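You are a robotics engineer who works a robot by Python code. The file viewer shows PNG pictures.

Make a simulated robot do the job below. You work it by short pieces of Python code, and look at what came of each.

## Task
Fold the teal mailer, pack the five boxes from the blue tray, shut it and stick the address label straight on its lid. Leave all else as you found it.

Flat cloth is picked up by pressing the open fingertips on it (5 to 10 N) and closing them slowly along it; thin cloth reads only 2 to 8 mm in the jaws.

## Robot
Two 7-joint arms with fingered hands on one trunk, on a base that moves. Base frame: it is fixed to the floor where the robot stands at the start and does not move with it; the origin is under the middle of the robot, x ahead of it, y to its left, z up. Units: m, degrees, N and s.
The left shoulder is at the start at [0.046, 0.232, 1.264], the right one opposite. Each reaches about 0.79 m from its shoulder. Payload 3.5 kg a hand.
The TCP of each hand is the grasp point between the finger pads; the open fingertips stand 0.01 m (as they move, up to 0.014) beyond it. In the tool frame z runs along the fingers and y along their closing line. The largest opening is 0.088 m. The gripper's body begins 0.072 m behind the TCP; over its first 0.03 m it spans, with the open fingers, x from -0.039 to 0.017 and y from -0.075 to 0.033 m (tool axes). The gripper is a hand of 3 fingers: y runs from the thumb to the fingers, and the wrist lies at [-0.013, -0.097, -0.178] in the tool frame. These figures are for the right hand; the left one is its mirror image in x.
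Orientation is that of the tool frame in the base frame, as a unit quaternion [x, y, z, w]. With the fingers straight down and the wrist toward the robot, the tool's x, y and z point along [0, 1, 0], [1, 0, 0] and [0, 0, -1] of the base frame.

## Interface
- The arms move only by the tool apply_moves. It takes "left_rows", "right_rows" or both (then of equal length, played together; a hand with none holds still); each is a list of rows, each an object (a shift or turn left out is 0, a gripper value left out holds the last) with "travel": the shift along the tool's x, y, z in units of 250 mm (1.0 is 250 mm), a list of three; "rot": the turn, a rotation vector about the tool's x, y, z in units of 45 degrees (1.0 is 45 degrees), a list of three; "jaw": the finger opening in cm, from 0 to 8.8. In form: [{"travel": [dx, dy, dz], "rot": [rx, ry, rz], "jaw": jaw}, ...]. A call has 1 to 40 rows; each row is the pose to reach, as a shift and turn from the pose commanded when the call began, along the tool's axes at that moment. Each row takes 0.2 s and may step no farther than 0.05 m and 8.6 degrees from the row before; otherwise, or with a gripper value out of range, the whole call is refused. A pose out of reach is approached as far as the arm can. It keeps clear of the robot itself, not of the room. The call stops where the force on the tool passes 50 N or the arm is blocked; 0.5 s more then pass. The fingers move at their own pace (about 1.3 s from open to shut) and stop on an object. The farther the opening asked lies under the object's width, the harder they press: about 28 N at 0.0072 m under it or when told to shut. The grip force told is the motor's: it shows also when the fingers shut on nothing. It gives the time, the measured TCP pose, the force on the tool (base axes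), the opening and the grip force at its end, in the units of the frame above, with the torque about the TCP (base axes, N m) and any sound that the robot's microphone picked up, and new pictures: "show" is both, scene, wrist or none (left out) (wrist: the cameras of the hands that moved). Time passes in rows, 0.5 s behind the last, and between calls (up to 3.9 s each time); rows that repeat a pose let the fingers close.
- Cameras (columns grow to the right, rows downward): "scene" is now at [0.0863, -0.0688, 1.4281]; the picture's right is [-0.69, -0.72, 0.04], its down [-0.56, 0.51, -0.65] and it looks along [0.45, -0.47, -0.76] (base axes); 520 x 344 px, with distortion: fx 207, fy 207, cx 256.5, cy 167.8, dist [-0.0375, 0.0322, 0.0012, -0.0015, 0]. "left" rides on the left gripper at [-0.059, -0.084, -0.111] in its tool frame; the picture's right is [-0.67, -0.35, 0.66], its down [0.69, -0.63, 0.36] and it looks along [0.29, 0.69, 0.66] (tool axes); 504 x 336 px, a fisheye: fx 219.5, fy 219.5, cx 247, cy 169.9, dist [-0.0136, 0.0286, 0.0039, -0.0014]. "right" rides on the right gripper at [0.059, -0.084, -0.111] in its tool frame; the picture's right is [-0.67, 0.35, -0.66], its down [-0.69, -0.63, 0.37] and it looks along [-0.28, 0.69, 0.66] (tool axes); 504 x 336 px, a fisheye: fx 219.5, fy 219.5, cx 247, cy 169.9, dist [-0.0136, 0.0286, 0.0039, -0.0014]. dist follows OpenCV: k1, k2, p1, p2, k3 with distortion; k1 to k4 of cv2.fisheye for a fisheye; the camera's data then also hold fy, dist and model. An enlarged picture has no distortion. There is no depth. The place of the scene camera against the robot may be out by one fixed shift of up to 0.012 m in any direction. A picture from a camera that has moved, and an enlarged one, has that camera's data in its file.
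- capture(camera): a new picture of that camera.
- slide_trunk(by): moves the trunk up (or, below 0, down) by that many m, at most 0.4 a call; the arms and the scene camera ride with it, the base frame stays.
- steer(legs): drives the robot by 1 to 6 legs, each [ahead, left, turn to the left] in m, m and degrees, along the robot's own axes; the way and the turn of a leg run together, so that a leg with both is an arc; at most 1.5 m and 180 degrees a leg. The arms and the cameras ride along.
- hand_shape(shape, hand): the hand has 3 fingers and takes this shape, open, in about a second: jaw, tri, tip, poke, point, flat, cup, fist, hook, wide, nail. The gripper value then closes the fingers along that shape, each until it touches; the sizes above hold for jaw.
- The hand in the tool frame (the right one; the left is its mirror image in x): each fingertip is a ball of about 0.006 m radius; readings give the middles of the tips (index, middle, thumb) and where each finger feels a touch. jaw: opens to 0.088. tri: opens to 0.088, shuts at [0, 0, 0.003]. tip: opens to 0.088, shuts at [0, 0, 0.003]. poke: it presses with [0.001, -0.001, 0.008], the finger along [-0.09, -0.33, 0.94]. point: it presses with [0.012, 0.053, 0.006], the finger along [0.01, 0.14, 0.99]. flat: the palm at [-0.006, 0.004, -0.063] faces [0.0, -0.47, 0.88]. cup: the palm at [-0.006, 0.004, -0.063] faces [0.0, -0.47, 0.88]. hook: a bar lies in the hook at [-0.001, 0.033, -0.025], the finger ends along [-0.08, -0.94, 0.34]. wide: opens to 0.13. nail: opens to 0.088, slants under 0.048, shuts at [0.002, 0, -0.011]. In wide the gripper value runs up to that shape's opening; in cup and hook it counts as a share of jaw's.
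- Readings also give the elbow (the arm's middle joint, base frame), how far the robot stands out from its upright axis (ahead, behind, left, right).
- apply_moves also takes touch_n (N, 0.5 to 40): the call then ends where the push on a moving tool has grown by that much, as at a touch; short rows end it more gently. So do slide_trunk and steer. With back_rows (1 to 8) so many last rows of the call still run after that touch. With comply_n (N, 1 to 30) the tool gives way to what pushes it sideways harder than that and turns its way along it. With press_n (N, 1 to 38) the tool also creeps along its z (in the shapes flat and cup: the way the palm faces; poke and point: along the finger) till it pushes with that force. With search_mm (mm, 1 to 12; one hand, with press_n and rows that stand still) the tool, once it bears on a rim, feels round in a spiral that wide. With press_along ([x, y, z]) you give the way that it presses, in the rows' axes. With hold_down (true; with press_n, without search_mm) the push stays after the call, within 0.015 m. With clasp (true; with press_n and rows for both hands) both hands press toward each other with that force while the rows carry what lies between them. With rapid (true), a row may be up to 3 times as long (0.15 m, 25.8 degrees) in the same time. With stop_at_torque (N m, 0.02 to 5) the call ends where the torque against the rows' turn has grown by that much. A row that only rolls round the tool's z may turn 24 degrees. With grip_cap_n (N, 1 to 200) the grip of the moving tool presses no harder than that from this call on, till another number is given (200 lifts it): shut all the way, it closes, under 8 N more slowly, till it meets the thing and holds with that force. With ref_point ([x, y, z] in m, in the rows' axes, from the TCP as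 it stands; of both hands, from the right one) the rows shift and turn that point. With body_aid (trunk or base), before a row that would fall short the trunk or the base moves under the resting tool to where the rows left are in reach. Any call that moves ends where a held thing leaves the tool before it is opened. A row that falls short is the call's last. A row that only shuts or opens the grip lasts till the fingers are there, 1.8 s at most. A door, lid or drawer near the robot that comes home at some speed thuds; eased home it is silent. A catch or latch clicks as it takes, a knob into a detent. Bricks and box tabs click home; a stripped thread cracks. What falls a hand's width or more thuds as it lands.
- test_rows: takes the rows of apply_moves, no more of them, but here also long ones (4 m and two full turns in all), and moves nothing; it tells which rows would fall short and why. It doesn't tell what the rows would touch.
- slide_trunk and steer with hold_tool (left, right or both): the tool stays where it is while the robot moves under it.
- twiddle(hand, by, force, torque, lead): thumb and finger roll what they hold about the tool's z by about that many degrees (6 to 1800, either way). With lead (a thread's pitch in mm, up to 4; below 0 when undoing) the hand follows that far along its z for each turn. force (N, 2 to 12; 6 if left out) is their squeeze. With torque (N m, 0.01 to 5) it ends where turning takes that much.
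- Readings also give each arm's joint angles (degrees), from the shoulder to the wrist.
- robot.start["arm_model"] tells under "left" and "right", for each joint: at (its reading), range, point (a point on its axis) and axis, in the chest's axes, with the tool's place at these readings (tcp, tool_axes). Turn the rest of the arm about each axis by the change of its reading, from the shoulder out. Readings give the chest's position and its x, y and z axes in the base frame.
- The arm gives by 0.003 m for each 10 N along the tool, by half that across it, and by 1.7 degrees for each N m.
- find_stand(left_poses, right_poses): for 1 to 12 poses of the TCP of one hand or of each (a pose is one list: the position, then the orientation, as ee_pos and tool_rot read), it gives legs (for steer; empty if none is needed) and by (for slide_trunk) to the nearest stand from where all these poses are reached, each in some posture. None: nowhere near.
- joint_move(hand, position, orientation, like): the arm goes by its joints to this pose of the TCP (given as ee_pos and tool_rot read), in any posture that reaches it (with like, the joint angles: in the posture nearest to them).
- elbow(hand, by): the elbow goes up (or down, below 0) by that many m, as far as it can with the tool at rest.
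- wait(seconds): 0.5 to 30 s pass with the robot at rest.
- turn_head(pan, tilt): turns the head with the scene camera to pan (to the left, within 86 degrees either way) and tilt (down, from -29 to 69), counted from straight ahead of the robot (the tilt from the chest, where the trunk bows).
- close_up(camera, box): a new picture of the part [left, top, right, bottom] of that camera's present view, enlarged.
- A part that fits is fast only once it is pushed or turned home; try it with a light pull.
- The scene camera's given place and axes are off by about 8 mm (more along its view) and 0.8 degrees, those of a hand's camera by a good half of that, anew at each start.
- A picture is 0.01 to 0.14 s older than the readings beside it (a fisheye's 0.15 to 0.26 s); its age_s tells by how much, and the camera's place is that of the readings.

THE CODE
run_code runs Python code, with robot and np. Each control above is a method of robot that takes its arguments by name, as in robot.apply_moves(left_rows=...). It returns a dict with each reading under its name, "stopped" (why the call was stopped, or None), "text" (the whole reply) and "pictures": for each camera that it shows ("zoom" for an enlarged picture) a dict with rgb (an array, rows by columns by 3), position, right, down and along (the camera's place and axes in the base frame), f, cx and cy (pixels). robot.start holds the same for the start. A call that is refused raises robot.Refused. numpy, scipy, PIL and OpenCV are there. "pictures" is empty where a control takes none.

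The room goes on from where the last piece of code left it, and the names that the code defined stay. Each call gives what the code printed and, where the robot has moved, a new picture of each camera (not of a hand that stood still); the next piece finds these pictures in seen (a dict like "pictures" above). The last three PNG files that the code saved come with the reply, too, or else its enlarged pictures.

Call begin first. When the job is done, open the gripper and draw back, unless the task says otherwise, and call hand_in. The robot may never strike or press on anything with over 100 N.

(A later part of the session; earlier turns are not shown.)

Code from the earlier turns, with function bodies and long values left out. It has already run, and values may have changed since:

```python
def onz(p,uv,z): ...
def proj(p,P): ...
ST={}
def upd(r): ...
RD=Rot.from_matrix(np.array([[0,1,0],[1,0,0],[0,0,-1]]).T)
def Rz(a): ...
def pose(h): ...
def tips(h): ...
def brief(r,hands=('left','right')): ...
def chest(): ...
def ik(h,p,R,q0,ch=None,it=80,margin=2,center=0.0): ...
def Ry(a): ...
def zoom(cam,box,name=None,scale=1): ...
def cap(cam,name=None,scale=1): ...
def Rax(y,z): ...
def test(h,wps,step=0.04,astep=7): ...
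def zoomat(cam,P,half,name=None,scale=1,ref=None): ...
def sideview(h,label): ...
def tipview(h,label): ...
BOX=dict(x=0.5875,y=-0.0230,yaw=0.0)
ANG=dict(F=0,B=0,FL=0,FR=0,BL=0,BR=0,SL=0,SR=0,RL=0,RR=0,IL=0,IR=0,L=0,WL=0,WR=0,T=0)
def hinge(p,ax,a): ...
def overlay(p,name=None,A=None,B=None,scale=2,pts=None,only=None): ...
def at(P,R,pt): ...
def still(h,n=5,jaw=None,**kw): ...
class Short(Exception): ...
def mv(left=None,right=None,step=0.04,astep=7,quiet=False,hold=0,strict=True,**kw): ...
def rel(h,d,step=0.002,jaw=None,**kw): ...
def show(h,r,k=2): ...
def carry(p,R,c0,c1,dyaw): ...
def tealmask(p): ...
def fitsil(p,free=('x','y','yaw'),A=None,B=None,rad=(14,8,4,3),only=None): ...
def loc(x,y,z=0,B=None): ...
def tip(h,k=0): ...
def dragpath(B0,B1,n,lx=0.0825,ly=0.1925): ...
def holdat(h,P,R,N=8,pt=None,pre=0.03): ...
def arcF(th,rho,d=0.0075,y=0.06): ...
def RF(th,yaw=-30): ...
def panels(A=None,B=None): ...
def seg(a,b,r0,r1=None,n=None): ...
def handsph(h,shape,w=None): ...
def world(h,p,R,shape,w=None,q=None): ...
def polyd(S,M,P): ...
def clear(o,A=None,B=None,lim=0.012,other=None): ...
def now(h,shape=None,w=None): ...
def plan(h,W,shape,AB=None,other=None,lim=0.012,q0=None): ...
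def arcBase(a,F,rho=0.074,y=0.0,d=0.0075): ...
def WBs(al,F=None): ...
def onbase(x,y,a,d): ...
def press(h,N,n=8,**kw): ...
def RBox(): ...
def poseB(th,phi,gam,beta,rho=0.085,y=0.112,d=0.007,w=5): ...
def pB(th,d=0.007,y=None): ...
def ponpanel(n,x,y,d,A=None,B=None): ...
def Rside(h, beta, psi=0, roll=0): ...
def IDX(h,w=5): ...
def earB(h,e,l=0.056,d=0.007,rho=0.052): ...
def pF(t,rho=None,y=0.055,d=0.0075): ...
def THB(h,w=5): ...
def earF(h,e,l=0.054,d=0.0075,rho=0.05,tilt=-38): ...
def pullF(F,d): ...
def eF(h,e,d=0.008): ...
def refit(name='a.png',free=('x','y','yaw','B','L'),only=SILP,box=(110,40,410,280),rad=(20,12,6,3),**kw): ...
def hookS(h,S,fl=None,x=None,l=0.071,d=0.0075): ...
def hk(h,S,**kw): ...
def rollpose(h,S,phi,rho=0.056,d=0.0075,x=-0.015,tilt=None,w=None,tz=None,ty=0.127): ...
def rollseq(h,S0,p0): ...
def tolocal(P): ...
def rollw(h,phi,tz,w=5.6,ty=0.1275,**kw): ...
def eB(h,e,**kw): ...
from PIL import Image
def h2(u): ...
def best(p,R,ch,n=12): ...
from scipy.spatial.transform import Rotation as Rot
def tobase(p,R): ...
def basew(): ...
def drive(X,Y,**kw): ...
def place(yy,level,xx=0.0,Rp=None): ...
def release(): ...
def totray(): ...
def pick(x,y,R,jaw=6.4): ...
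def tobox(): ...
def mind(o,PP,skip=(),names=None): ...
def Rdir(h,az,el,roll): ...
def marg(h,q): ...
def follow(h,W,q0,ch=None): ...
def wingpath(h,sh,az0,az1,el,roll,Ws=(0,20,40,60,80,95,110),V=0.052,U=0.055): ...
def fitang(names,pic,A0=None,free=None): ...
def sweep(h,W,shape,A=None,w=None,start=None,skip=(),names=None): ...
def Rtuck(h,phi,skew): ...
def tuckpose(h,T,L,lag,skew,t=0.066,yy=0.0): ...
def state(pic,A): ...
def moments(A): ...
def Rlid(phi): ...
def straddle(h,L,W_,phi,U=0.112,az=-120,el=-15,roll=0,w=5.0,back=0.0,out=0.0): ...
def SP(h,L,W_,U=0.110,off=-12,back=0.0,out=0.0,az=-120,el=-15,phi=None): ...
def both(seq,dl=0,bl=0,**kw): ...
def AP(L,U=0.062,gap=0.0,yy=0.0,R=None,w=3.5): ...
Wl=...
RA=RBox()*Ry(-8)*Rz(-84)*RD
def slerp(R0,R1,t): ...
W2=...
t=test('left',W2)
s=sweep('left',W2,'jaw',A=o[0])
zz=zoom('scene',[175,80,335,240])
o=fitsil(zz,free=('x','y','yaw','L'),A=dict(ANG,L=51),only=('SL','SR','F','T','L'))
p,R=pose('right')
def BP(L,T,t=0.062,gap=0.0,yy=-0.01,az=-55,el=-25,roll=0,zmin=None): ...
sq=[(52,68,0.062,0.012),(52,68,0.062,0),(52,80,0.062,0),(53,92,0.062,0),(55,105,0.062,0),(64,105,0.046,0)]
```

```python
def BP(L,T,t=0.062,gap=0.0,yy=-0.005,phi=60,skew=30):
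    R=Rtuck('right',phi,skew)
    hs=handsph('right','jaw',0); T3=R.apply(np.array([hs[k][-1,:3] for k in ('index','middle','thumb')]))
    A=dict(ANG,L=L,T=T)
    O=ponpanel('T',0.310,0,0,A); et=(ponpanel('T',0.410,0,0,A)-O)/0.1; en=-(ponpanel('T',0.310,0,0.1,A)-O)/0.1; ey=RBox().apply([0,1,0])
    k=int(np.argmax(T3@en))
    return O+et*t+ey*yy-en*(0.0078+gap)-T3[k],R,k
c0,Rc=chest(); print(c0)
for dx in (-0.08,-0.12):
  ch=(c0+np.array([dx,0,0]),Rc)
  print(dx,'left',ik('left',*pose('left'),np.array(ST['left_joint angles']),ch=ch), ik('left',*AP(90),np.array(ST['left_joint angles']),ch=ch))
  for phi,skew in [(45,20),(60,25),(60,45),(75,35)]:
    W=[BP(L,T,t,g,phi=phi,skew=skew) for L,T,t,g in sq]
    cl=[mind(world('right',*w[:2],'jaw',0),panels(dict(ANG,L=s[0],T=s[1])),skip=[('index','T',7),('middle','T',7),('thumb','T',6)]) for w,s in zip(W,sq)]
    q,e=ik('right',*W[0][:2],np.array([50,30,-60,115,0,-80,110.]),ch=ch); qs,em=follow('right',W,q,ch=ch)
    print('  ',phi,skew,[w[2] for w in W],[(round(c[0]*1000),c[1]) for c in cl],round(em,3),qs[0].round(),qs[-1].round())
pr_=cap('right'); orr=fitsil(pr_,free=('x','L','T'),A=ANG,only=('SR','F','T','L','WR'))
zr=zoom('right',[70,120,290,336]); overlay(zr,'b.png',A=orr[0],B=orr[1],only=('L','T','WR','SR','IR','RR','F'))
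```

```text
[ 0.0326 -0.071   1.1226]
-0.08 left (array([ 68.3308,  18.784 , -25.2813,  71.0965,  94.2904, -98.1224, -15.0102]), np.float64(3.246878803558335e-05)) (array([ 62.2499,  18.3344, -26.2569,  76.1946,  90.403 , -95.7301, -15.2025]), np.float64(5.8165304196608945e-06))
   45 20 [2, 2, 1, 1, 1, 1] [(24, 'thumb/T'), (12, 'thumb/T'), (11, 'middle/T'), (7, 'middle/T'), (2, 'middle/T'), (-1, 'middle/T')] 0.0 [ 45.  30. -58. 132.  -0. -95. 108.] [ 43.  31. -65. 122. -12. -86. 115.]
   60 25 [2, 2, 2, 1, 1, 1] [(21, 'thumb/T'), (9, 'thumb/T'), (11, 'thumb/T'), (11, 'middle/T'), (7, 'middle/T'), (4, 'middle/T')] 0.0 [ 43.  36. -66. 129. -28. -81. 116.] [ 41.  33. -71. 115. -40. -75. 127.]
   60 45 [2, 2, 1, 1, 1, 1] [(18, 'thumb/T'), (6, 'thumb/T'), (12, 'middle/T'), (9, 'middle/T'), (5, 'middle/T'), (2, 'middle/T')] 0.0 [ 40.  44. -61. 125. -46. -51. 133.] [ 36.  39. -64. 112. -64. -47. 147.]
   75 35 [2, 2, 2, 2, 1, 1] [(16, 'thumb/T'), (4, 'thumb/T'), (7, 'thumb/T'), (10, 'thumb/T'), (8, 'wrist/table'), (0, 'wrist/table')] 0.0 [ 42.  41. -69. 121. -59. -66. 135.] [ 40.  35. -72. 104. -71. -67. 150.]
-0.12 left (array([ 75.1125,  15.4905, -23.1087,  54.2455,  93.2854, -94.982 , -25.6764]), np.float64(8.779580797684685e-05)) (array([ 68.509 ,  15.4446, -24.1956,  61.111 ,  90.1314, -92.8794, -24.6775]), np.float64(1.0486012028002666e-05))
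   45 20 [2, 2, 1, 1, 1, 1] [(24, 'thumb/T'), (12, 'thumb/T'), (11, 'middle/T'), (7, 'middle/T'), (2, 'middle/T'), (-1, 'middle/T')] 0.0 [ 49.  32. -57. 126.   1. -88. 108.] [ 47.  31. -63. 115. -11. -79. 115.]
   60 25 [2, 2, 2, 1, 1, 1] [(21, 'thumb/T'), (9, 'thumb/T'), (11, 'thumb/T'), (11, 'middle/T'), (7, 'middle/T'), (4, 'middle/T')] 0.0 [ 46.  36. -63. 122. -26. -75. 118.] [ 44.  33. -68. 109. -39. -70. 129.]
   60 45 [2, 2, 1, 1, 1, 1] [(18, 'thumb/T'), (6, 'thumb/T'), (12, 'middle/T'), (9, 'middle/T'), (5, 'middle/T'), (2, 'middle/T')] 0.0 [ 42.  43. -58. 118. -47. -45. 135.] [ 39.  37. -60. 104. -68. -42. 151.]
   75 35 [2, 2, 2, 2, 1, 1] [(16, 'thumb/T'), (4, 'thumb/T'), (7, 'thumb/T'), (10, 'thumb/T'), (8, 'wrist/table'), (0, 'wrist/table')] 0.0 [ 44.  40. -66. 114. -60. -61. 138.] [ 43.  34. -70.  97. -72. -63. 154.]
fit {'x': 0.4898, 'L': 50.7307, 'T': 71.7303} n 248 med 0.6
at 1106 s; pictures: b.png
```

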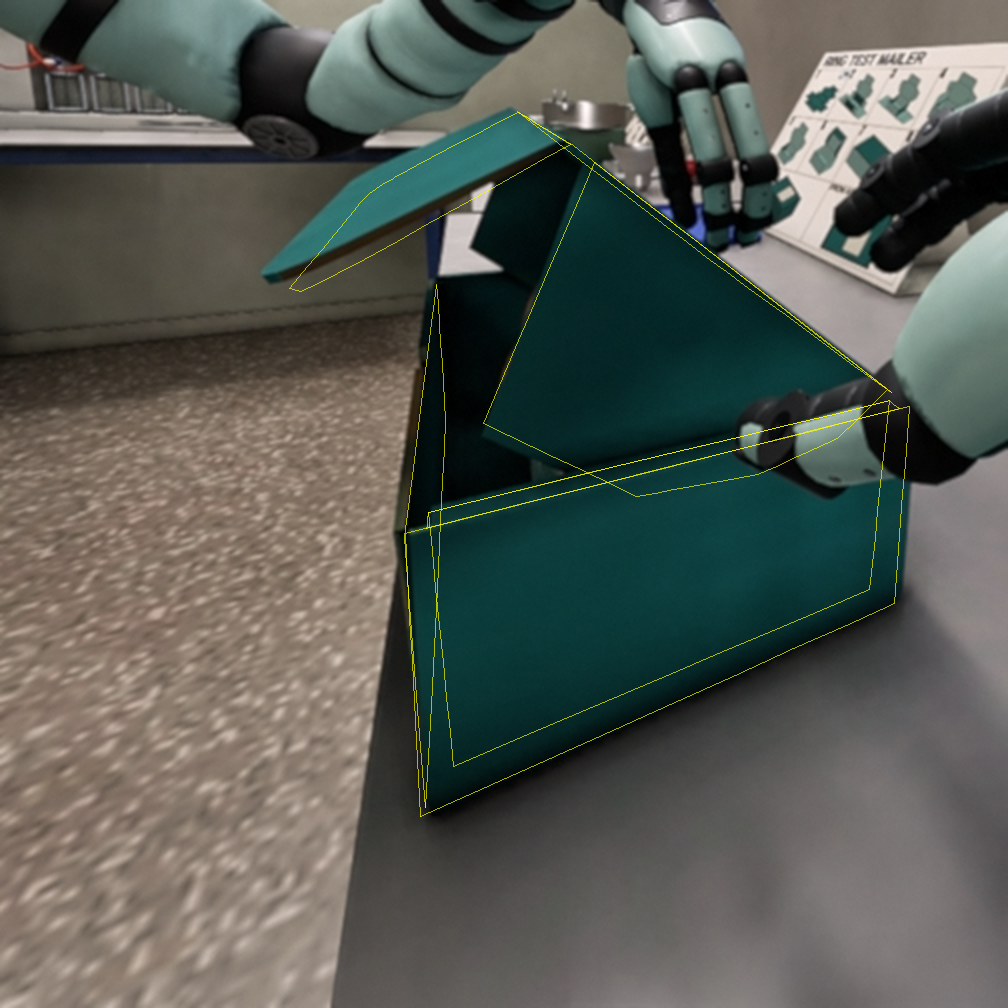

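```python
pA=pose('left')[0]
b=basew()
r=drive(b[0]-0.08,b[1],hold_tool='left'); brief(r); print(pose('left')[0]-pA)
def BP2(*a,**k): return BP(*a,phi=55,skew=25,**k)[:2]
pB0,RB=BP2(52,68,gap=0.02)
p,R=pose('right')
Wr=[(np.array([0.39,-0.24,0.97]),slerp(R,RB,0.4),0.0),(np.array([0.365,-0.17,0.975]),RB,0.0),(pB0,RB,0.0)]
t=test('right',Wr); s=sweep('right',Wr,'jaw'); print(t,s)
```

```text
drive None [-0.0726 -0.0731  0.45  ] None
t 1109.1 stopped: None
  left p [0.5242, -0.0602, 0.9124] y [0.10, -0.99, 0.01] z [0.14, 0.00, -0.99] F [0.4, -0.1, 1.0] T [0.07, -0.01, 0.00] w 0.0336 g 0.0 q [68, 20, -26, 72, 95, -98, -14] elb [0.28, 0.19, 0.99]
  right p [0.4188, -0.2262, 0.9260] y [0.68, 0.50, 0.53] z [-0.22, 0.83, -0.50] F [-0.3, -0.1, 0.3] T [-0.02, -0.02, -0.01] w 0.0501 g 0.0 q [28, 27, 6, 93, 131, -90, 5] elb [0.13, -0.43, 0.87]
   >> left_touch: [-, -, [-0.0028, -0.0284, 0.0102]]
[-0.0011 -0.0014 -0.0018]
every row is in reach
right fingertips at the last pose, as now bent (base frame): [[0.346, -0.223, 0.986], [0.344, -0.238, 0.983], [0.312, -0.213, 0.934]] [(52, 'middle/WR'), (46, 'thumb/T'), (20, 'thumb/T')]
at 1109 s; pictures: scene, right
```

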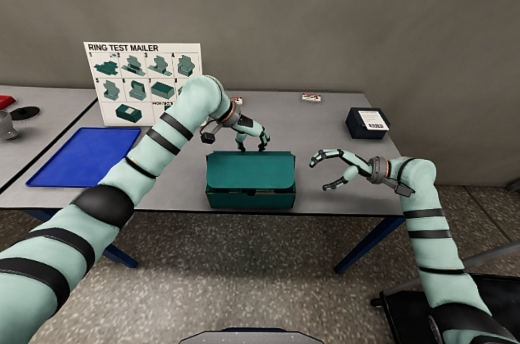

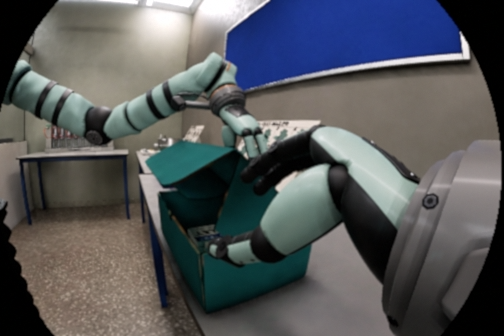

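```python
r=still('right',8,jaw=0)
r=mv(right=Wr,step=0.02,astep=6,hold=2)
zz=zoom('scene',[190,120,310,230])
o=fitsil(zz,free=('x','y','yaw','L'),A=dict(ANG,L=53),only=('SL','SR','F','T','L'))
overlay(zz,'a.png',A=o[0],B=o[1],only=('L','T','WL','WR','SL','SR','F'))
pl_=cap('left'); overlay(pl_,'b.png',A=o[0],B=o[1],only=('L','T','SL','SR','F'))
```

```text
t 1112.8 stopped: None
  right p [0.4189, -0.2262, 0.9260] y [0.68, 0.50, 0.53] z [-0.22, 0.83, -0.50] F [-0.0, -0.1, -1.0] T [0.02, 0.01, 0.01] w 0.0 g 11.9 q [28, 27, 6, 93, 131, -90, 5] elb [0.13, -0.43, 0.87]
   >> left_mean force: [0.6, -0.46, 1.36]
   >> left_touch: [[-0.0087, 0.0249, 0.0099], -, -]
   >> right_mean force: [-0.01, -0.01, 0.19]
t 1117.7 stopped: None
  right p [0.3888, -0.0655, 0.9608] y [0.58, 0.00, 0.82] z [0.74, 0.42, -0.53] F [0.6, -0.2, -0.1] T [0.02, 0.01, 0.02] w 0.0 g 11.9 q [3, -9, -30, 130, -8, -39, 27] elb [-0.02, -0.25, 0.82]
   >> left_mean force: [1.21, -0.8, 1.82]
   >> left_touch: [[-0.009, 0.0243, 0.0105], -, [-0.0026, -0.0271, 0.0102]]
   >> right_mean force: [0.23, -0.3, 0.16]
fit {'x': 0.4854, 'y': -0.0585, 'yaw': 0.6635, 'L': 46.2483} n 201 med 1.01
at 1118 s; pictures: scene, right, a.png, b.png
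```

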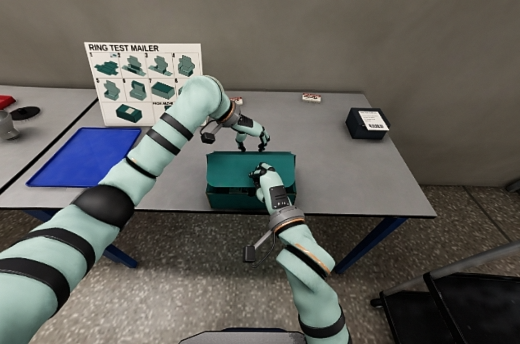

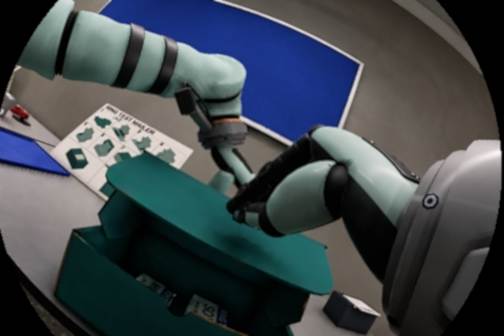

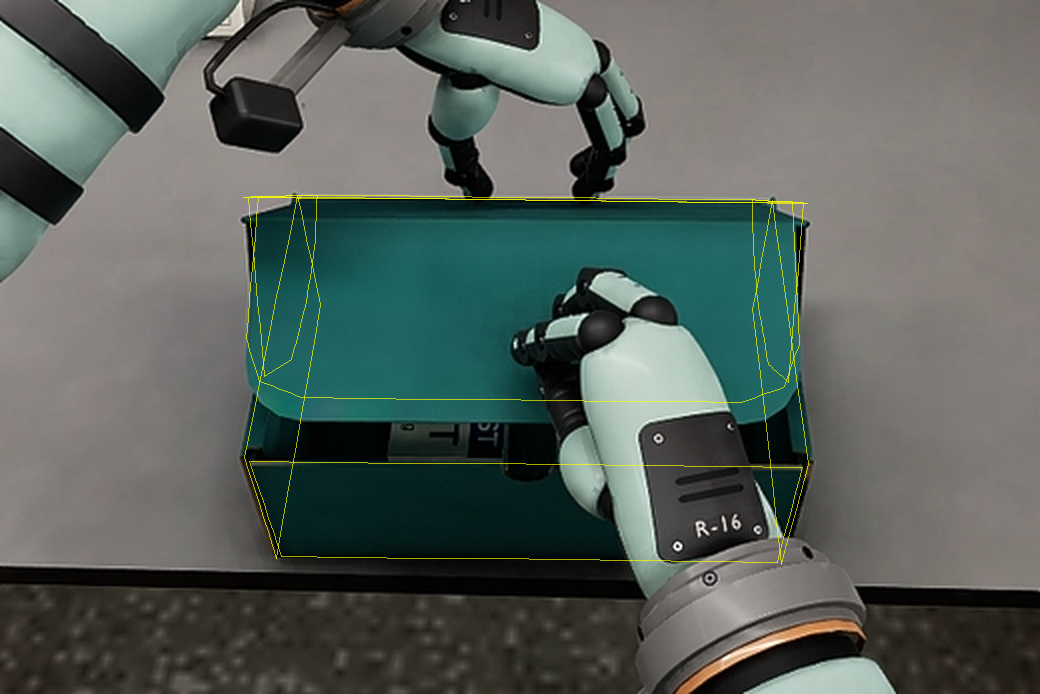

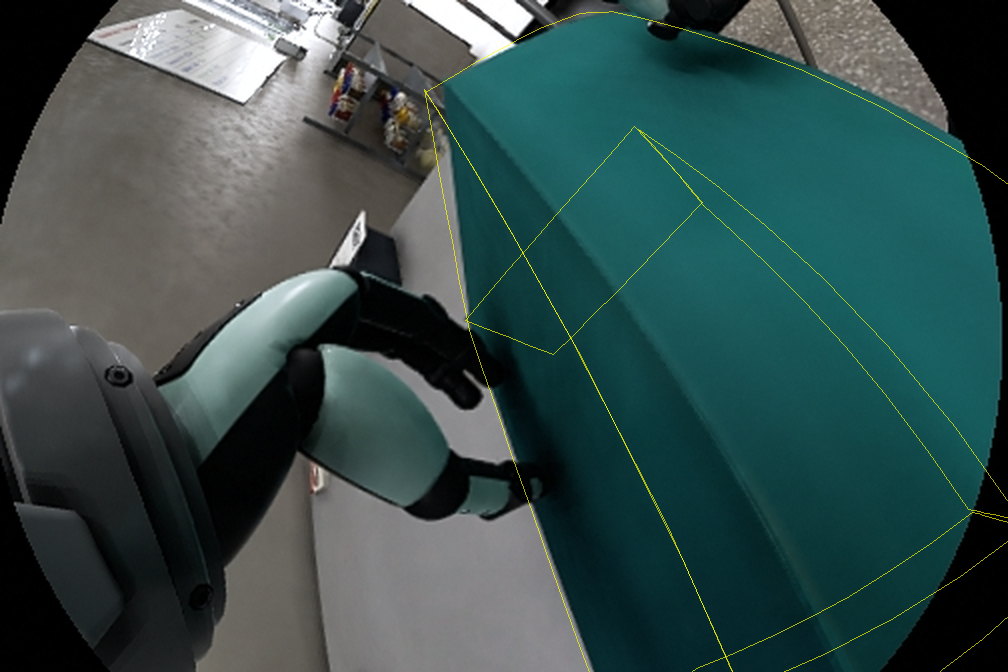

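```python
from scipy.optimize import least_squares
def fitpts(obs,free,A,B):
    A=dict(A);B=dict(B)
    def setv(x):
        for k,v in zip(free,x): (B if k in B else A)[k]=v
    def res(x):
        setv(x); out=[]
        for pic,(n,xf,yf),uv,wt in obs:
            P=ponpanel(n,xf,yf,0.001,A,B); d=proj(pic,P)[0]-h2(uv); out+=list(d*np.array(wt))
        return out
    x0=[(B if k in B else A)[k] for k in free]
    s=least_squares(res,x0,x_scale=[0.001 if k in('x','y') else 1 for k in free]); setv(s.x)
    print({k:round(float(v),4) for k,v in zip(free,s.x)},np.round(s.fun,1)); return A,B
obs=[(zz,('L',0.310,0.1085),(243,219),(1,1)),(zz,('L',0.310,-0.1085),(808,224),(1,1)),(zz,('T',0.388,0.0),(527,423),(0,1)),(zz,('L',0.1615,0.1085),(295,197),(1,1)),(zz,('L',0.1615,-0.1085),(773,201),(1,1))]
A_,B_=fitpts(obs,('L','T'),dict(ANG,L=51),o[1])
A_,B_=fitpts(obs,('L','T','x','y','yaw'),dict(ANG,L=51),o[1])
r=robot.elbow(hand='right',by=0.12); upd(r); brief(r)
```

```text
{'L': 49.7889, 'T': 62.99} [-0.6 -0.2  0.6  0.3 -0.  -0.  10.5 -1.9 -9.6 -1.6]
{'L': 48.7226, 'T': 62.6921, 'x': 0.4816, 'y': -0.0586, 'yaw': 0.8762} [-1.5  0.2  1.4 -0.1 -0.  -0.   9.7  1.2 -9.6  0.9]
t 1119.5 stopped: None
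  left p [0.5235, -0.0593, 0.9129] y [0.10, -0.99, 0.02] z [0.14, -0.00, -0.99] F [0.6, -0.2, 0.1] T [-0.03, 0.01, 0.02] w 0.0357 g 0.0 q [68, 20, -26, 72, 95, -97, -14] elb [0.28, 0.19, 0.99]
  right p [0.3889, -0.0662, 0.9606] y [0.58, 0.00, 0.82] z [0.74, 0.42, -0.52] F [0.4, 0.7, -0.8] T [0.02, -0.00, 0.00] w 0.0 g 12.2 q [51, 38, -70, 132, -14, -91, 122] elb [0.21, -0.44, 0.94]
   >> left_touch: [[-0.0077, 0.0251, 0.0102], -, -]
at 1119 s; pictures: scene
```

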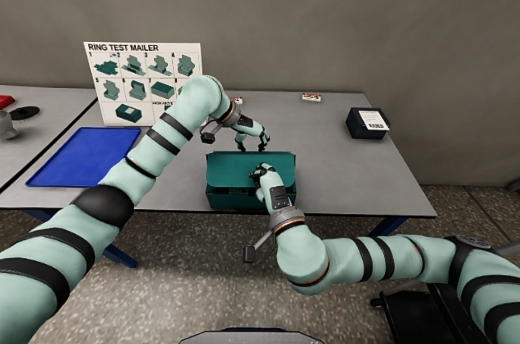

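```python
BOX.update(x=0.4845,y=-0.0586,yaw=0.7); ANG.update(L=51,T=65)
W=[BP2(51,65,gap=0.002,t=0.064),BP2(51,75,t=0.064),BP2(51,85,t=0.064),BP2(51,93,t=0.064)]
t=test('right',W+[BP2(55,106,t=0.064)]); print(t)
if 'every row' in t:
    r=mv(right=W,step=0.003,hold=2)
    zz=zoom('scene',[190,120,310,230])
    o=fitsil(zz,free=('x','y','yaw'),A=dict(ANG,T=92),only=('SL','SR','F'))
    overlay(zz,'a.png',A=o[0],B=o[1],only=('L','T','SL','SR','F'))
    pr_=cap('right'); overlay(pr_,'b.png',A=o[0],B=o[1],only=('L','T','SL','SR','F','WL','WR'))
```

```text
every row is in reach
right fingertips at the last pose, as now bent (base frame): [[0.345, -0.214, 0.892], [0.345, -0.228, 0.89], [0.342, -0.221, 0.89]]
t 1124.0 stopped: None
  right p [0.3911, -0.0588, 0.9128] y [0.57, 0.00, 0.82] z [0.74, 0.42, -0.52] F [-1.5, -0.3, 1.4] T [0.00, 0.01, -0.03] w 0.0 g 11.6 q [49, 37, -76, 124, -23, -87, 128] elb [0.20, -0.43, 0.93]
   >> left_mean force: [0.54, -0.1, 0.27]
   >> right_mean force: [-1.08, 0.35, 1.47]
fit {'x': 0.4885, 'y': -0.0587, 'yaw': 0.4774} n 105 med 1.42
at 1124 s; pictures: scene, right, a.png, b.png
```

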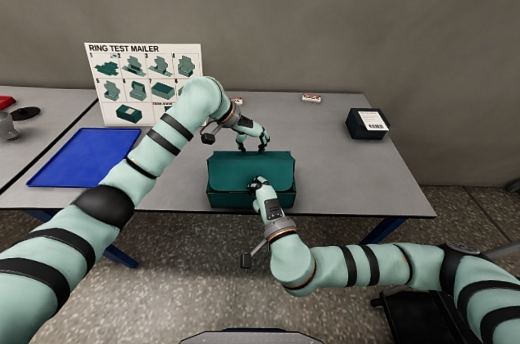

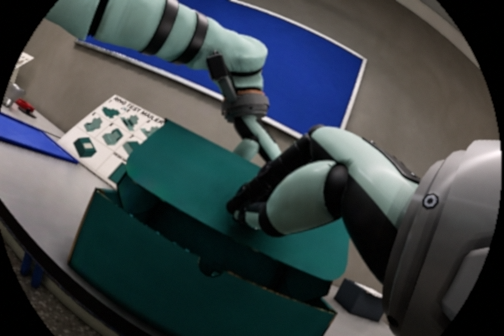

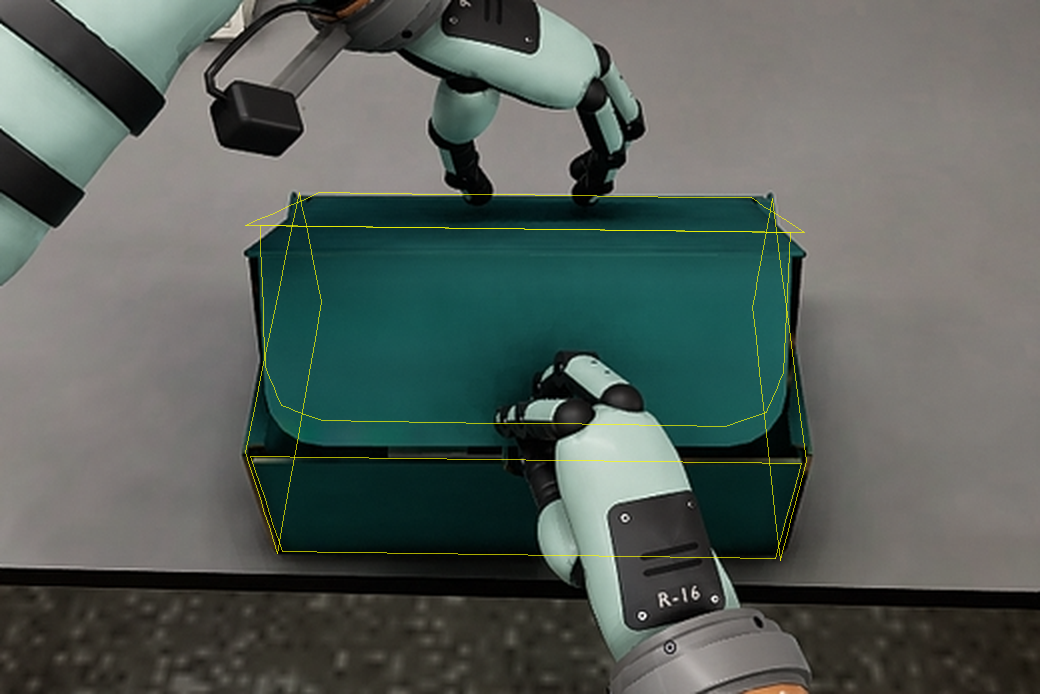

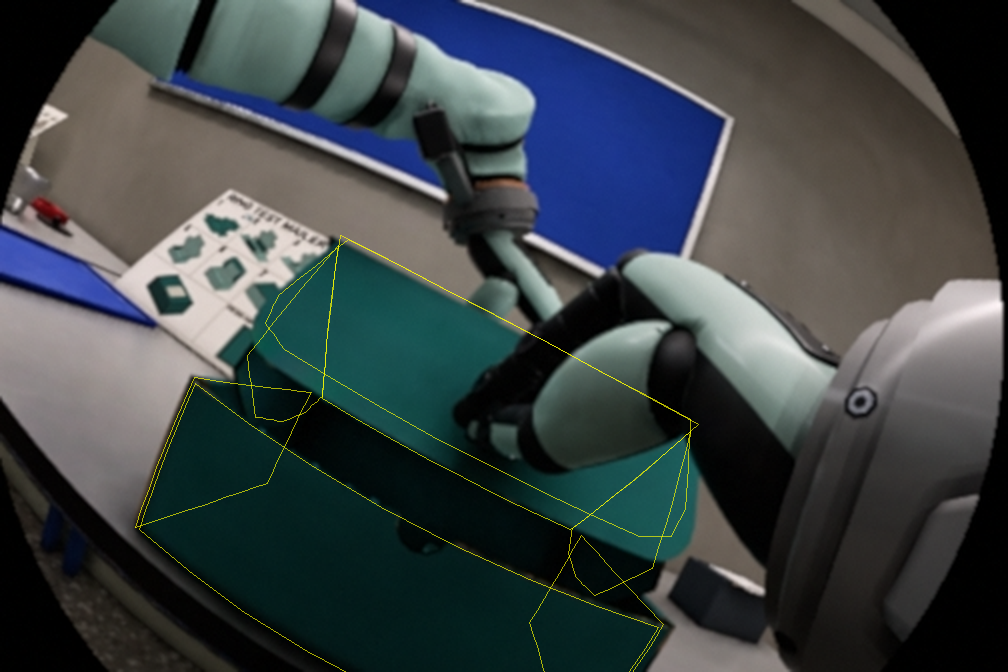

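```python
pl_=cap('left')
obs=[(zz,('L',0.310,0.1085),(244,254),(1,1)),(zz,('L',0.310,-0.1085),(806,255),(1,1)),(zz,('T',0.388,0.05),(400,445),(0,1)),(zz,('T',0.388,-0.075),(710,448),(0,1))]
A_,B_=fitpts(obs,('L','T'),dict(ANG,L=56,T=85),o[1])
o3=fitsil(pr_,free=('x','L','T'),A=A_,B=B_,only=('L','T','F'))
overlay(pr_,'b.png',A=A_,B=B_,only=('L','T','SL','SR','F'))
overlay(pl_,'a.png',A=A_,B=B_,only=('L','T'))
def tipgap(A,B):
    P=tolocal(ponpanel('T',0.388,0,0.001,A,B)); 
    M,Pf=panels(A,B)['F']; top=Pf[np.argmax(Pf[:,2])]
    return P.round(4), tolocal(top).round(4)
print(tipgap(A_,B_)); print([tolocal(t).round(4).tolist() for t in tips('right')],[tolocal(t).round(4).tolist() for t in tips('left')])
for k in range(3):
    print((np.linalg.inv(panels(A_,B_)['T'][0])@np.r_[tips('right')[k],1]).round(4),(np.linalg.inv(panels(A_,B_)['L'][0])@np.r_[tips('left')[k],1]).round(4))
```

```text
{'L': 55.2338, 'T': 91.8541} [ 0.1 -1.6 -0.1  1.5 -0.  -0.3  0.   0.3]
fit {'x': 0.4873, 'L': 53.1262, 'T': 97.0371} n 109 med 0.45
(array([-0.0836,  0.0002,  0.1076]), array([-0.0744, -0.1159,  0.083 ]))
[[-0.0922, 0.0058, 0.1327], [-0.0861, -0.0069, 0.1302], [-0.0922, -0.0015, 0.1308]] [[0.0369, -0.0252, 0.1278], [0.0504, -0.0238, 0.1299], [0.0369, 0.0228, 0.1296]]
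[ 0.3718  0.0056 -0.0221  1.    ] [ 0.2219 -0.0249 -0.0084  1.    ]
[ 0.3705 -0.0071 -0.0156  1.    ] [ 0.2121 -0.0234 -0.0179  1.    ]
[ 0.3733 -0.0017 -0.021   1.    ] [ 0.2231  0.0231 -0.0097  1.    ]
at 1124 s; pictures: b.png, a.png
```

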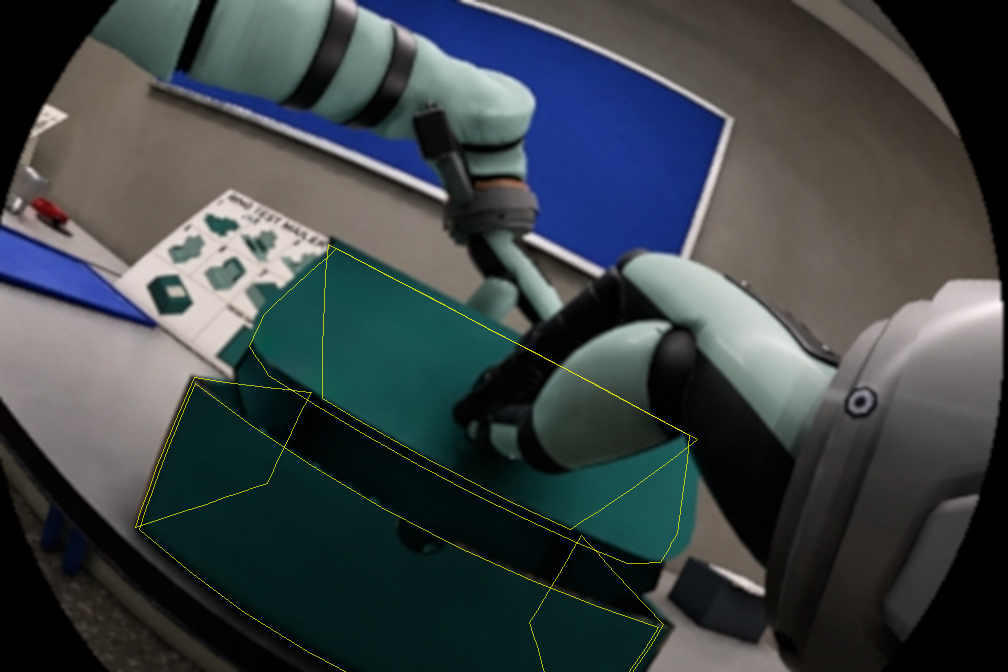

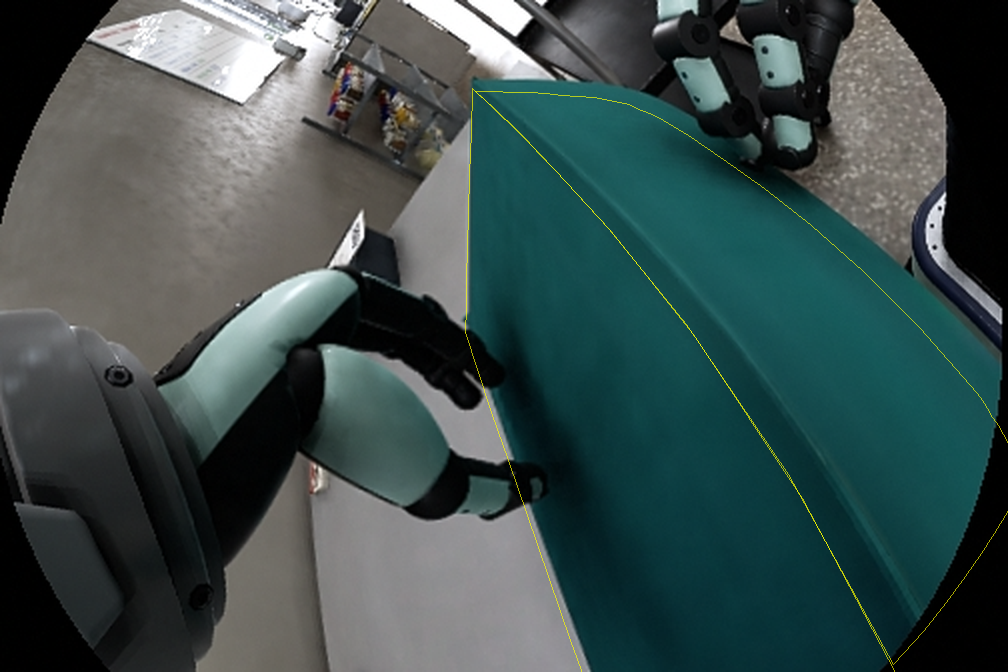

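```python
Pq=loc(-0.08,0.05,0.098)
def pair():
    a=zoomat('scene',Pq,16); b=zoomat('right',Pq,45)
    im=np.zeros((504,1024,3),np.uint8); im[:a['rgb'].shape[0],:520]=a['rgb']; im[:,520:]=np.clip(b['rgb'].astype(float)*1.8,0,255)
    Image.fromarray(im).save('a.png'); return a,b
za,zb=pair(); print(za['rgb'].shape,zb['rgb'].shape)
```

```text
(347, 520, 3) (504, 504, 3)
at 1124 s; pictures: a.png
```

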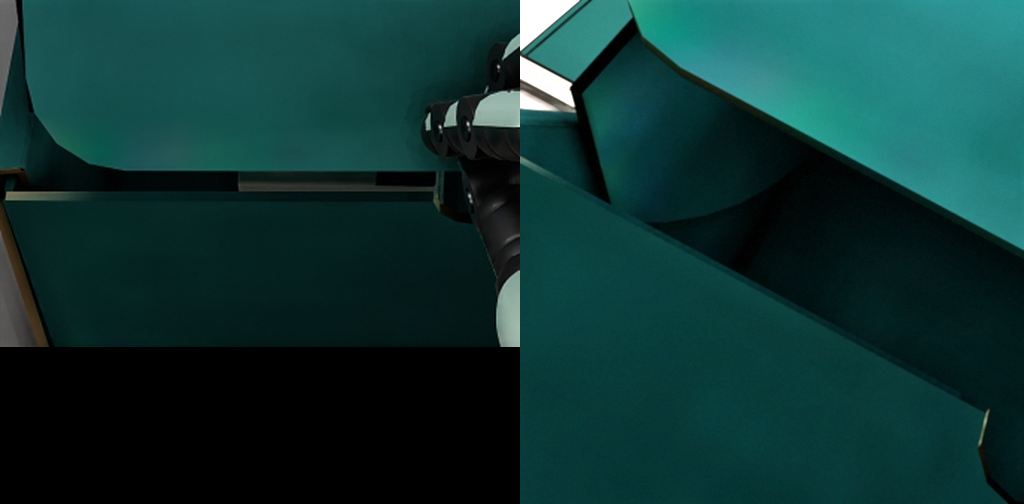

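```python
def edge(obs):
    Am=[];bm=[]
    for pic,uv in obs:
        o_=tolocal(pic['position']); d=tolocal(onz(pic,np.array(uv,float),pic['position'][2]+( -0.1))[0])-o_
        n=np.array([-d[2],d[0]]); n/=np.linalg.norm(n)
        Am.append(n); bm.append(n@o_[[0,2]])
    return np.linalg.solve(Am,bm).round(4)
print('tuck tip outer',edge([(za,(300,171)),(zb,(850-520,158))]))
print('wall top inner',edge([(za,(300,192)),(zb,(850-520,335))]))
print('wall top outer',edge([(za,(300,201)),(zb,(850-520,342))]))
print(tolocal(zb['position']),tolocal(za['position']))
```

```text
tuck tip outer [-0.0871  0.112 ]
wall top inner [-0.0743  0.0842]
wall top outer [-0.0768  0.0839]
[-0.2444  0.0048  0.1352] [-0.3795 -0.0158  0.541 ]
at 1124 s; pictures: none, as the robot has not moved
```

```python
HXl,HZl=0.0773,0.086
def geo(L,T,t,d=0.0097):
    a=np.radians(L-0.6); b=a+np.radians(T)
    C=np.array([HXl-0.149*np.sin(a),HZl+0.149*np.cos(a)]); e=np.array([-np.sin(b),np.cos(b)]); n=np.array([e[1],-e[0]])
    if n[0]>0 and b>np.pi/2: n=-n
    return C+e*t+n*d, C+e*0.079
print(geo(53.3,91.8,0.0636))
pR,RR_=pose('right'); fR=tolocal(tips('right')[1])
def Bto(L,T,t):
    f,_=geo(L,T,t); return (pR+loc(f[0],fR[1],f[1])-loc(*fR),RR_)
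pL,RL_=pose('left'); L_A0=53.3
def Ato(L,dU=0.0,extra=0.0):
    def c(L,U):
        a=np.radians(L-0.6); return np.array([HXl-U*np.sin(a)+0.008*np.cos(a),HZl+U*np.cos(a)+0.008*np.sin(a)])
    d=c(L,0.0585+dU)-c(L_A0,0.0585)
    a=np.radians(L-0.6); d=d-extra*np.array([np.cos(a),np.sin(a)])
    return (pL+loc(d[0],0,d[1])-loc(0,0,0),RL_)
print(Bto(53.3,91.8,0.0636)[0]-pR)
r=mv(left=[Ato(54,extra=0.001),Ato(56,extra=0.0015)],right=[Bto(54,98,0.062),Bto(56,105,0.060)],step=0.002,hold=2)
za,zb=pair()
```

```text
(array([-0.0861,  0.1301]), array([-0.0871,  0.112 ]))
[ 0.0001  0.     -0.0001]
t 1126.3 stopped: None
  left p [0.5217, -0.0595, 0.9098] y [0.11, -0.99, 0.02] z [0.14, -0.00, -0.99] F [0.9, 0.7, 0.5] T [-0.02, -0.01, 0.01] w 0.0336 g 0.0 q [67, 20, -26, 73, 94, -97, -14] elb [0.27, 0.19, 0.99]
  right p [0.4032, -0.0586, 0.8999] y [0.57, 0.00, 0.82] z [0.74, 0.42, -0.52] F [-3.1, 1.2, 1.5] T [0.02, 0.01, -0.05] w 0.0 g 11.9 q [49, 36, -76, 121, -25, -85, 130] elb [0.20, -0.43, 0.93]
   >> left_mean force: [1.4, -0.23, 0.69]
   >> left_touch: [[-0.0085, 0.0258, 0.0094], -, -]
   >> right_mean force: [-1.33, 1.79, 1.12]
at 1126 s; pictures: scene, right, a.png
```

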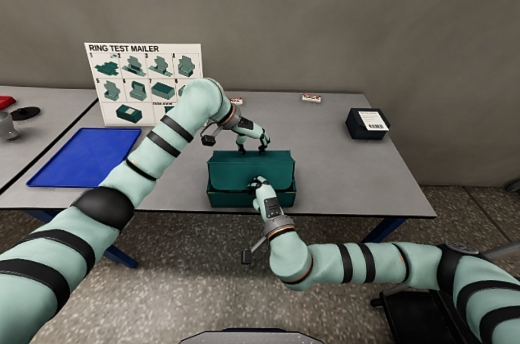

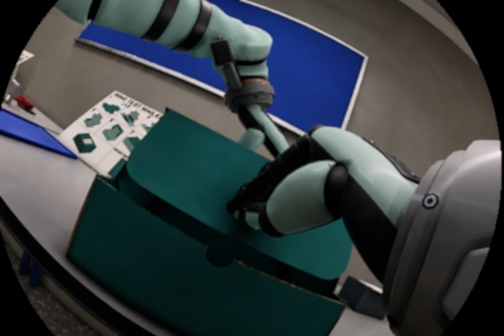

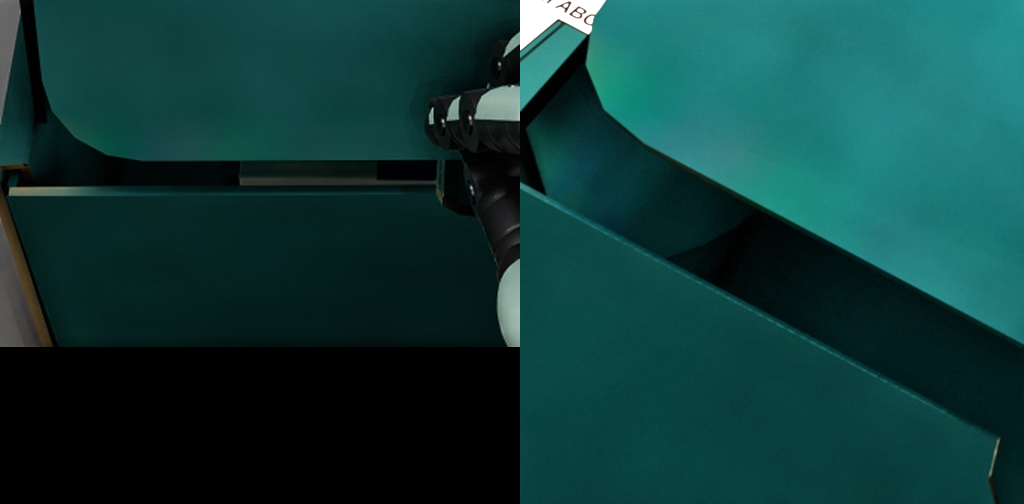

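```python
tt_=edge([(za,(300,160)),(zb,(850-520,253))]); wi=edge([(za,(300,186)),(zb,(850-520,360))]); wo=edge([(za,(300,195)),(zb,(850-520,365))])
print(tt_,wi,wo, tolocal(tips('right')[1]).round(4), geo(56,105,0.06))
```

```text
[-0.0744  0.0978] [-0.072  0.083] [-0.0746  0.083 ] [-0.074  -0.0068  0.1173] (array([-0.0746,  0.1173]), array([-0.0718,  0.0962]))
at 1126 s; pictures: none, as the robot has not moved
```

```python
BOX['x']+=0.0023
pR,RR_=pose('right'); fR=tolocal(tips('right')[1]); pL,RL_=pose('left'); L_A0=56.1
print(geo(56.1,101.2,0.06),fR)
r=mv(left=[Ato(57,extra=0.0005),Ato(59,extra=0.001)],right=[Bto(57,106.5,0.058),Bto(59,107,0.055)],step=0.0015,hold=2)
za,zb=pair()
```

```text
(array([-0.0781,  0.1191]), array([-0.0767,  0.0978])) [-0.0763 -0.0068  0.1173]
t 1127.9 stopped: None
  left p [0.5195, -0.0577, 0.9089] y [0.11, -0.99, 0.02] z [0.14, -0.01, -0.99] F [2.9, -0.6, 4.6] T [-0.05, -0.01, 0.02] w 0.0341 g 0.1 q [67, 20, -26, 74, 94, -97, -14] elb [0.28, 0.20, 0.99]
  right p [0.4072, -0.0592, 0.8949] y [0.57, 0.01, 0.82] z [0.74, 0.43, -0.52] F [-3.5, -0.1, -0.8] T [0.04, 0.04, -0.02] w 0.0 g 12.0 q [49, 36, -76, 120, -25, -84, 130] elb [0.21, -0.43, 0.93]
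   >> left_mean force: [2.25, -1.23, 3.74]
   >> left_touch: [[-0.0082, 0.026, 0.0099], -, [-0.0025, -0.0276, 0.0101]]
   >> right_mean force: [-2.5, 1.11, -0.4]
at 1128 s; pictures: scene, right, a.png
```

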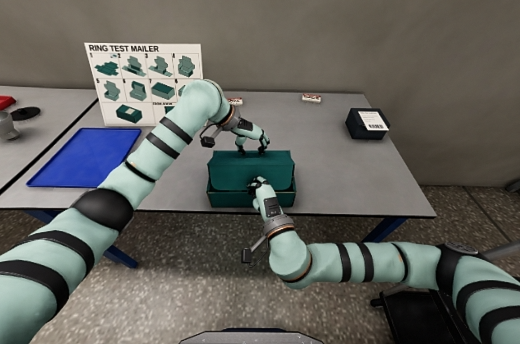

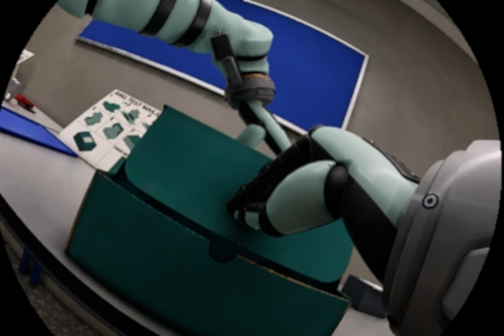

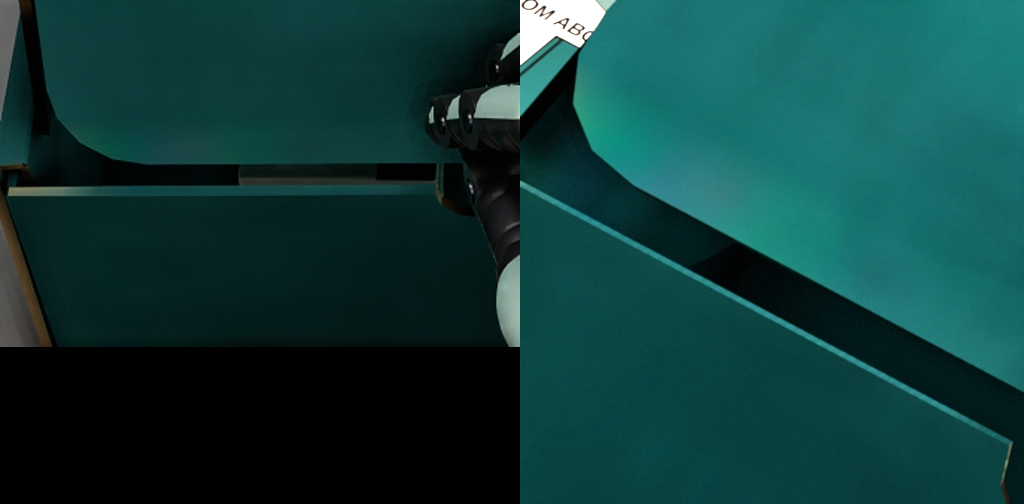

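```python
tt_=edge([(za,(300,164)),(zb,(330,298))]); wi=edge([(za,(300,186)),(zb,(330,357))])
print(tt_,wi, tolocal(tips('right')[1]).round(4))
if tt_[0]>wi[0]+0.001:
    r=mv(left=[Ato(62,extra=0.002),Ato(66,extra=0.002)],right=[Bto(62,106.5,0.051),Bto(66,106,0.043)],step=0.0015,hold=2)
    za,zb=pair()
```

```text
[-0.0738  0.0918] [-0.0752  0.0844] [-0.0737 -0.0079  0.1115]
t 1130.4 stopped: None
  left p [0.5152, -0.0598, 0.9003] y [0.11, -0.99, 0.02] z [0.14, -0.01, -0.99] F [2.0, 0.9, 4.8] T [-0.09, 0.05, -0.02] w 0.0356 g 0.0 q [66, 20, -27, 75, 94, -96, -14] elb [0.27, 0.20, 0.98]
  right p [0.4049, -0.0570, 0.8898] y [0.57, 0.01, 0.82] z [0.74, 0.43, -0.52] F [-1.0, -0.4, 0.4] T [0.01, 0.04, -0.03] w 0.0 g 12.1 q [50, 36, -77, 119, -26, -85, 132] elb [0.21, -0.43, 0.93]
   >> left_mean force: [1.21, -0.15, 5.64]
   >> left_touch: [[-0.0082, 0.0239, 0.0096], -, -]
   >> right_mean force: [-0.12, -0.35, 0.18]
at 1130 s; pictures: scene, right, left, a.png
```

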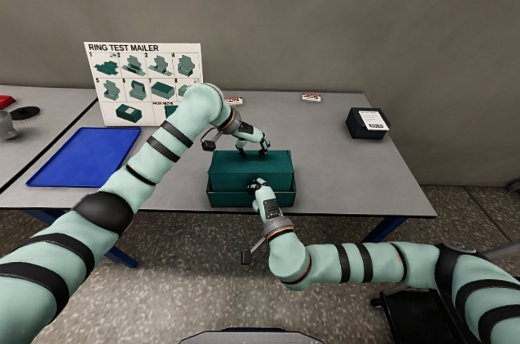

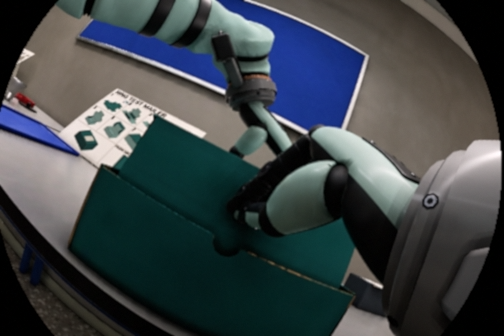

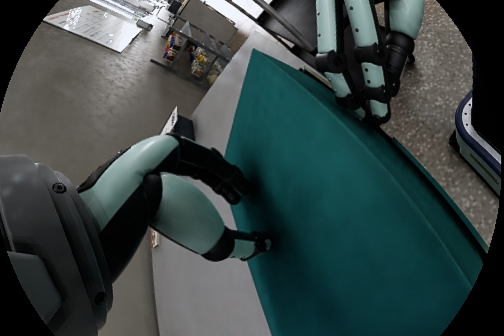

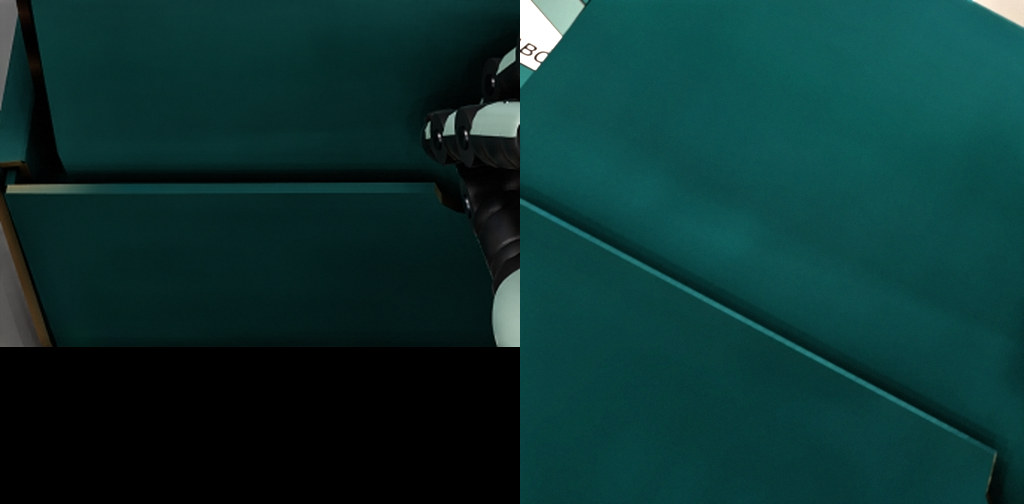

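```python
r=rel('right',[-0.025,0,0.005],step=0.006)
r=mv(left=[Ato(70,extra=0.002),Ato(76,extra=0.002),Ato(82,extra=0.002),Ato(86,extra=0.002)],step=0.0015,touch_n=16,strict=False)
r=still('left',3)
zz=zoom('scene',[190,120,310,230],'a.png',2)
```

```text
t 1134.0 stopped: None
  right p [0.3811, -0.0582, 0.8955] y [0.57, 0.01, 0.82] z [0.74, 0.43, -0.52] F [0.8, -0.8, 0.4] T [-0.01, -0.00, 0.01] w 0.0 g 12.4 q [47, 36, -77, 123, -26, -88, 129] elb [0.19, -0.43, 0.92]
   >> left_touch: [[-0.008, 0.0263, 0.0094], -, [-0.0024, -0.0275, 0.0098]]
t 1137.5 stopped: None
  left p [0.5071, -0.0615, 0.8802] y [0.11, -0.99, 0.01] z [0.14, 0.00, -0.99] F [0.4, -0.4, 3.8] T [0.04, 0.01, -0.03] w 0.0347 g 0.1 q [63, 20, -28, 76, 92, -95, -15] elb [0.27, 0.20, 0.97]
   >> left_touch: [[-0.0084, 0.0248, 0.01], -, [-0.0028, -0.028, 0.0101]]
t 1138.3 stopped: None
  left p [0.5072, -0.0611, 0.8798] y [0.11, -0.99, 0.01] z [0.14, 0.00, -0.99] F [0.9, 0.7, 3.8] T [-0.10, 0.02, 0.01] w 0.035 g 0.1 q [63, 20, -28, 76, 92, -95, -15] elb [0.27, 0.20, 0.97]
   >> left_mean force: [-0.03, -0.23, 3.3]
   >> left_touch: [[-0.0077, 0.0258, 0.0104], -, -]
   >> right_mean force: [-0.03, -0.29, 0.14]
at 1138 s; pictures: scene, right, left, a.png
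```

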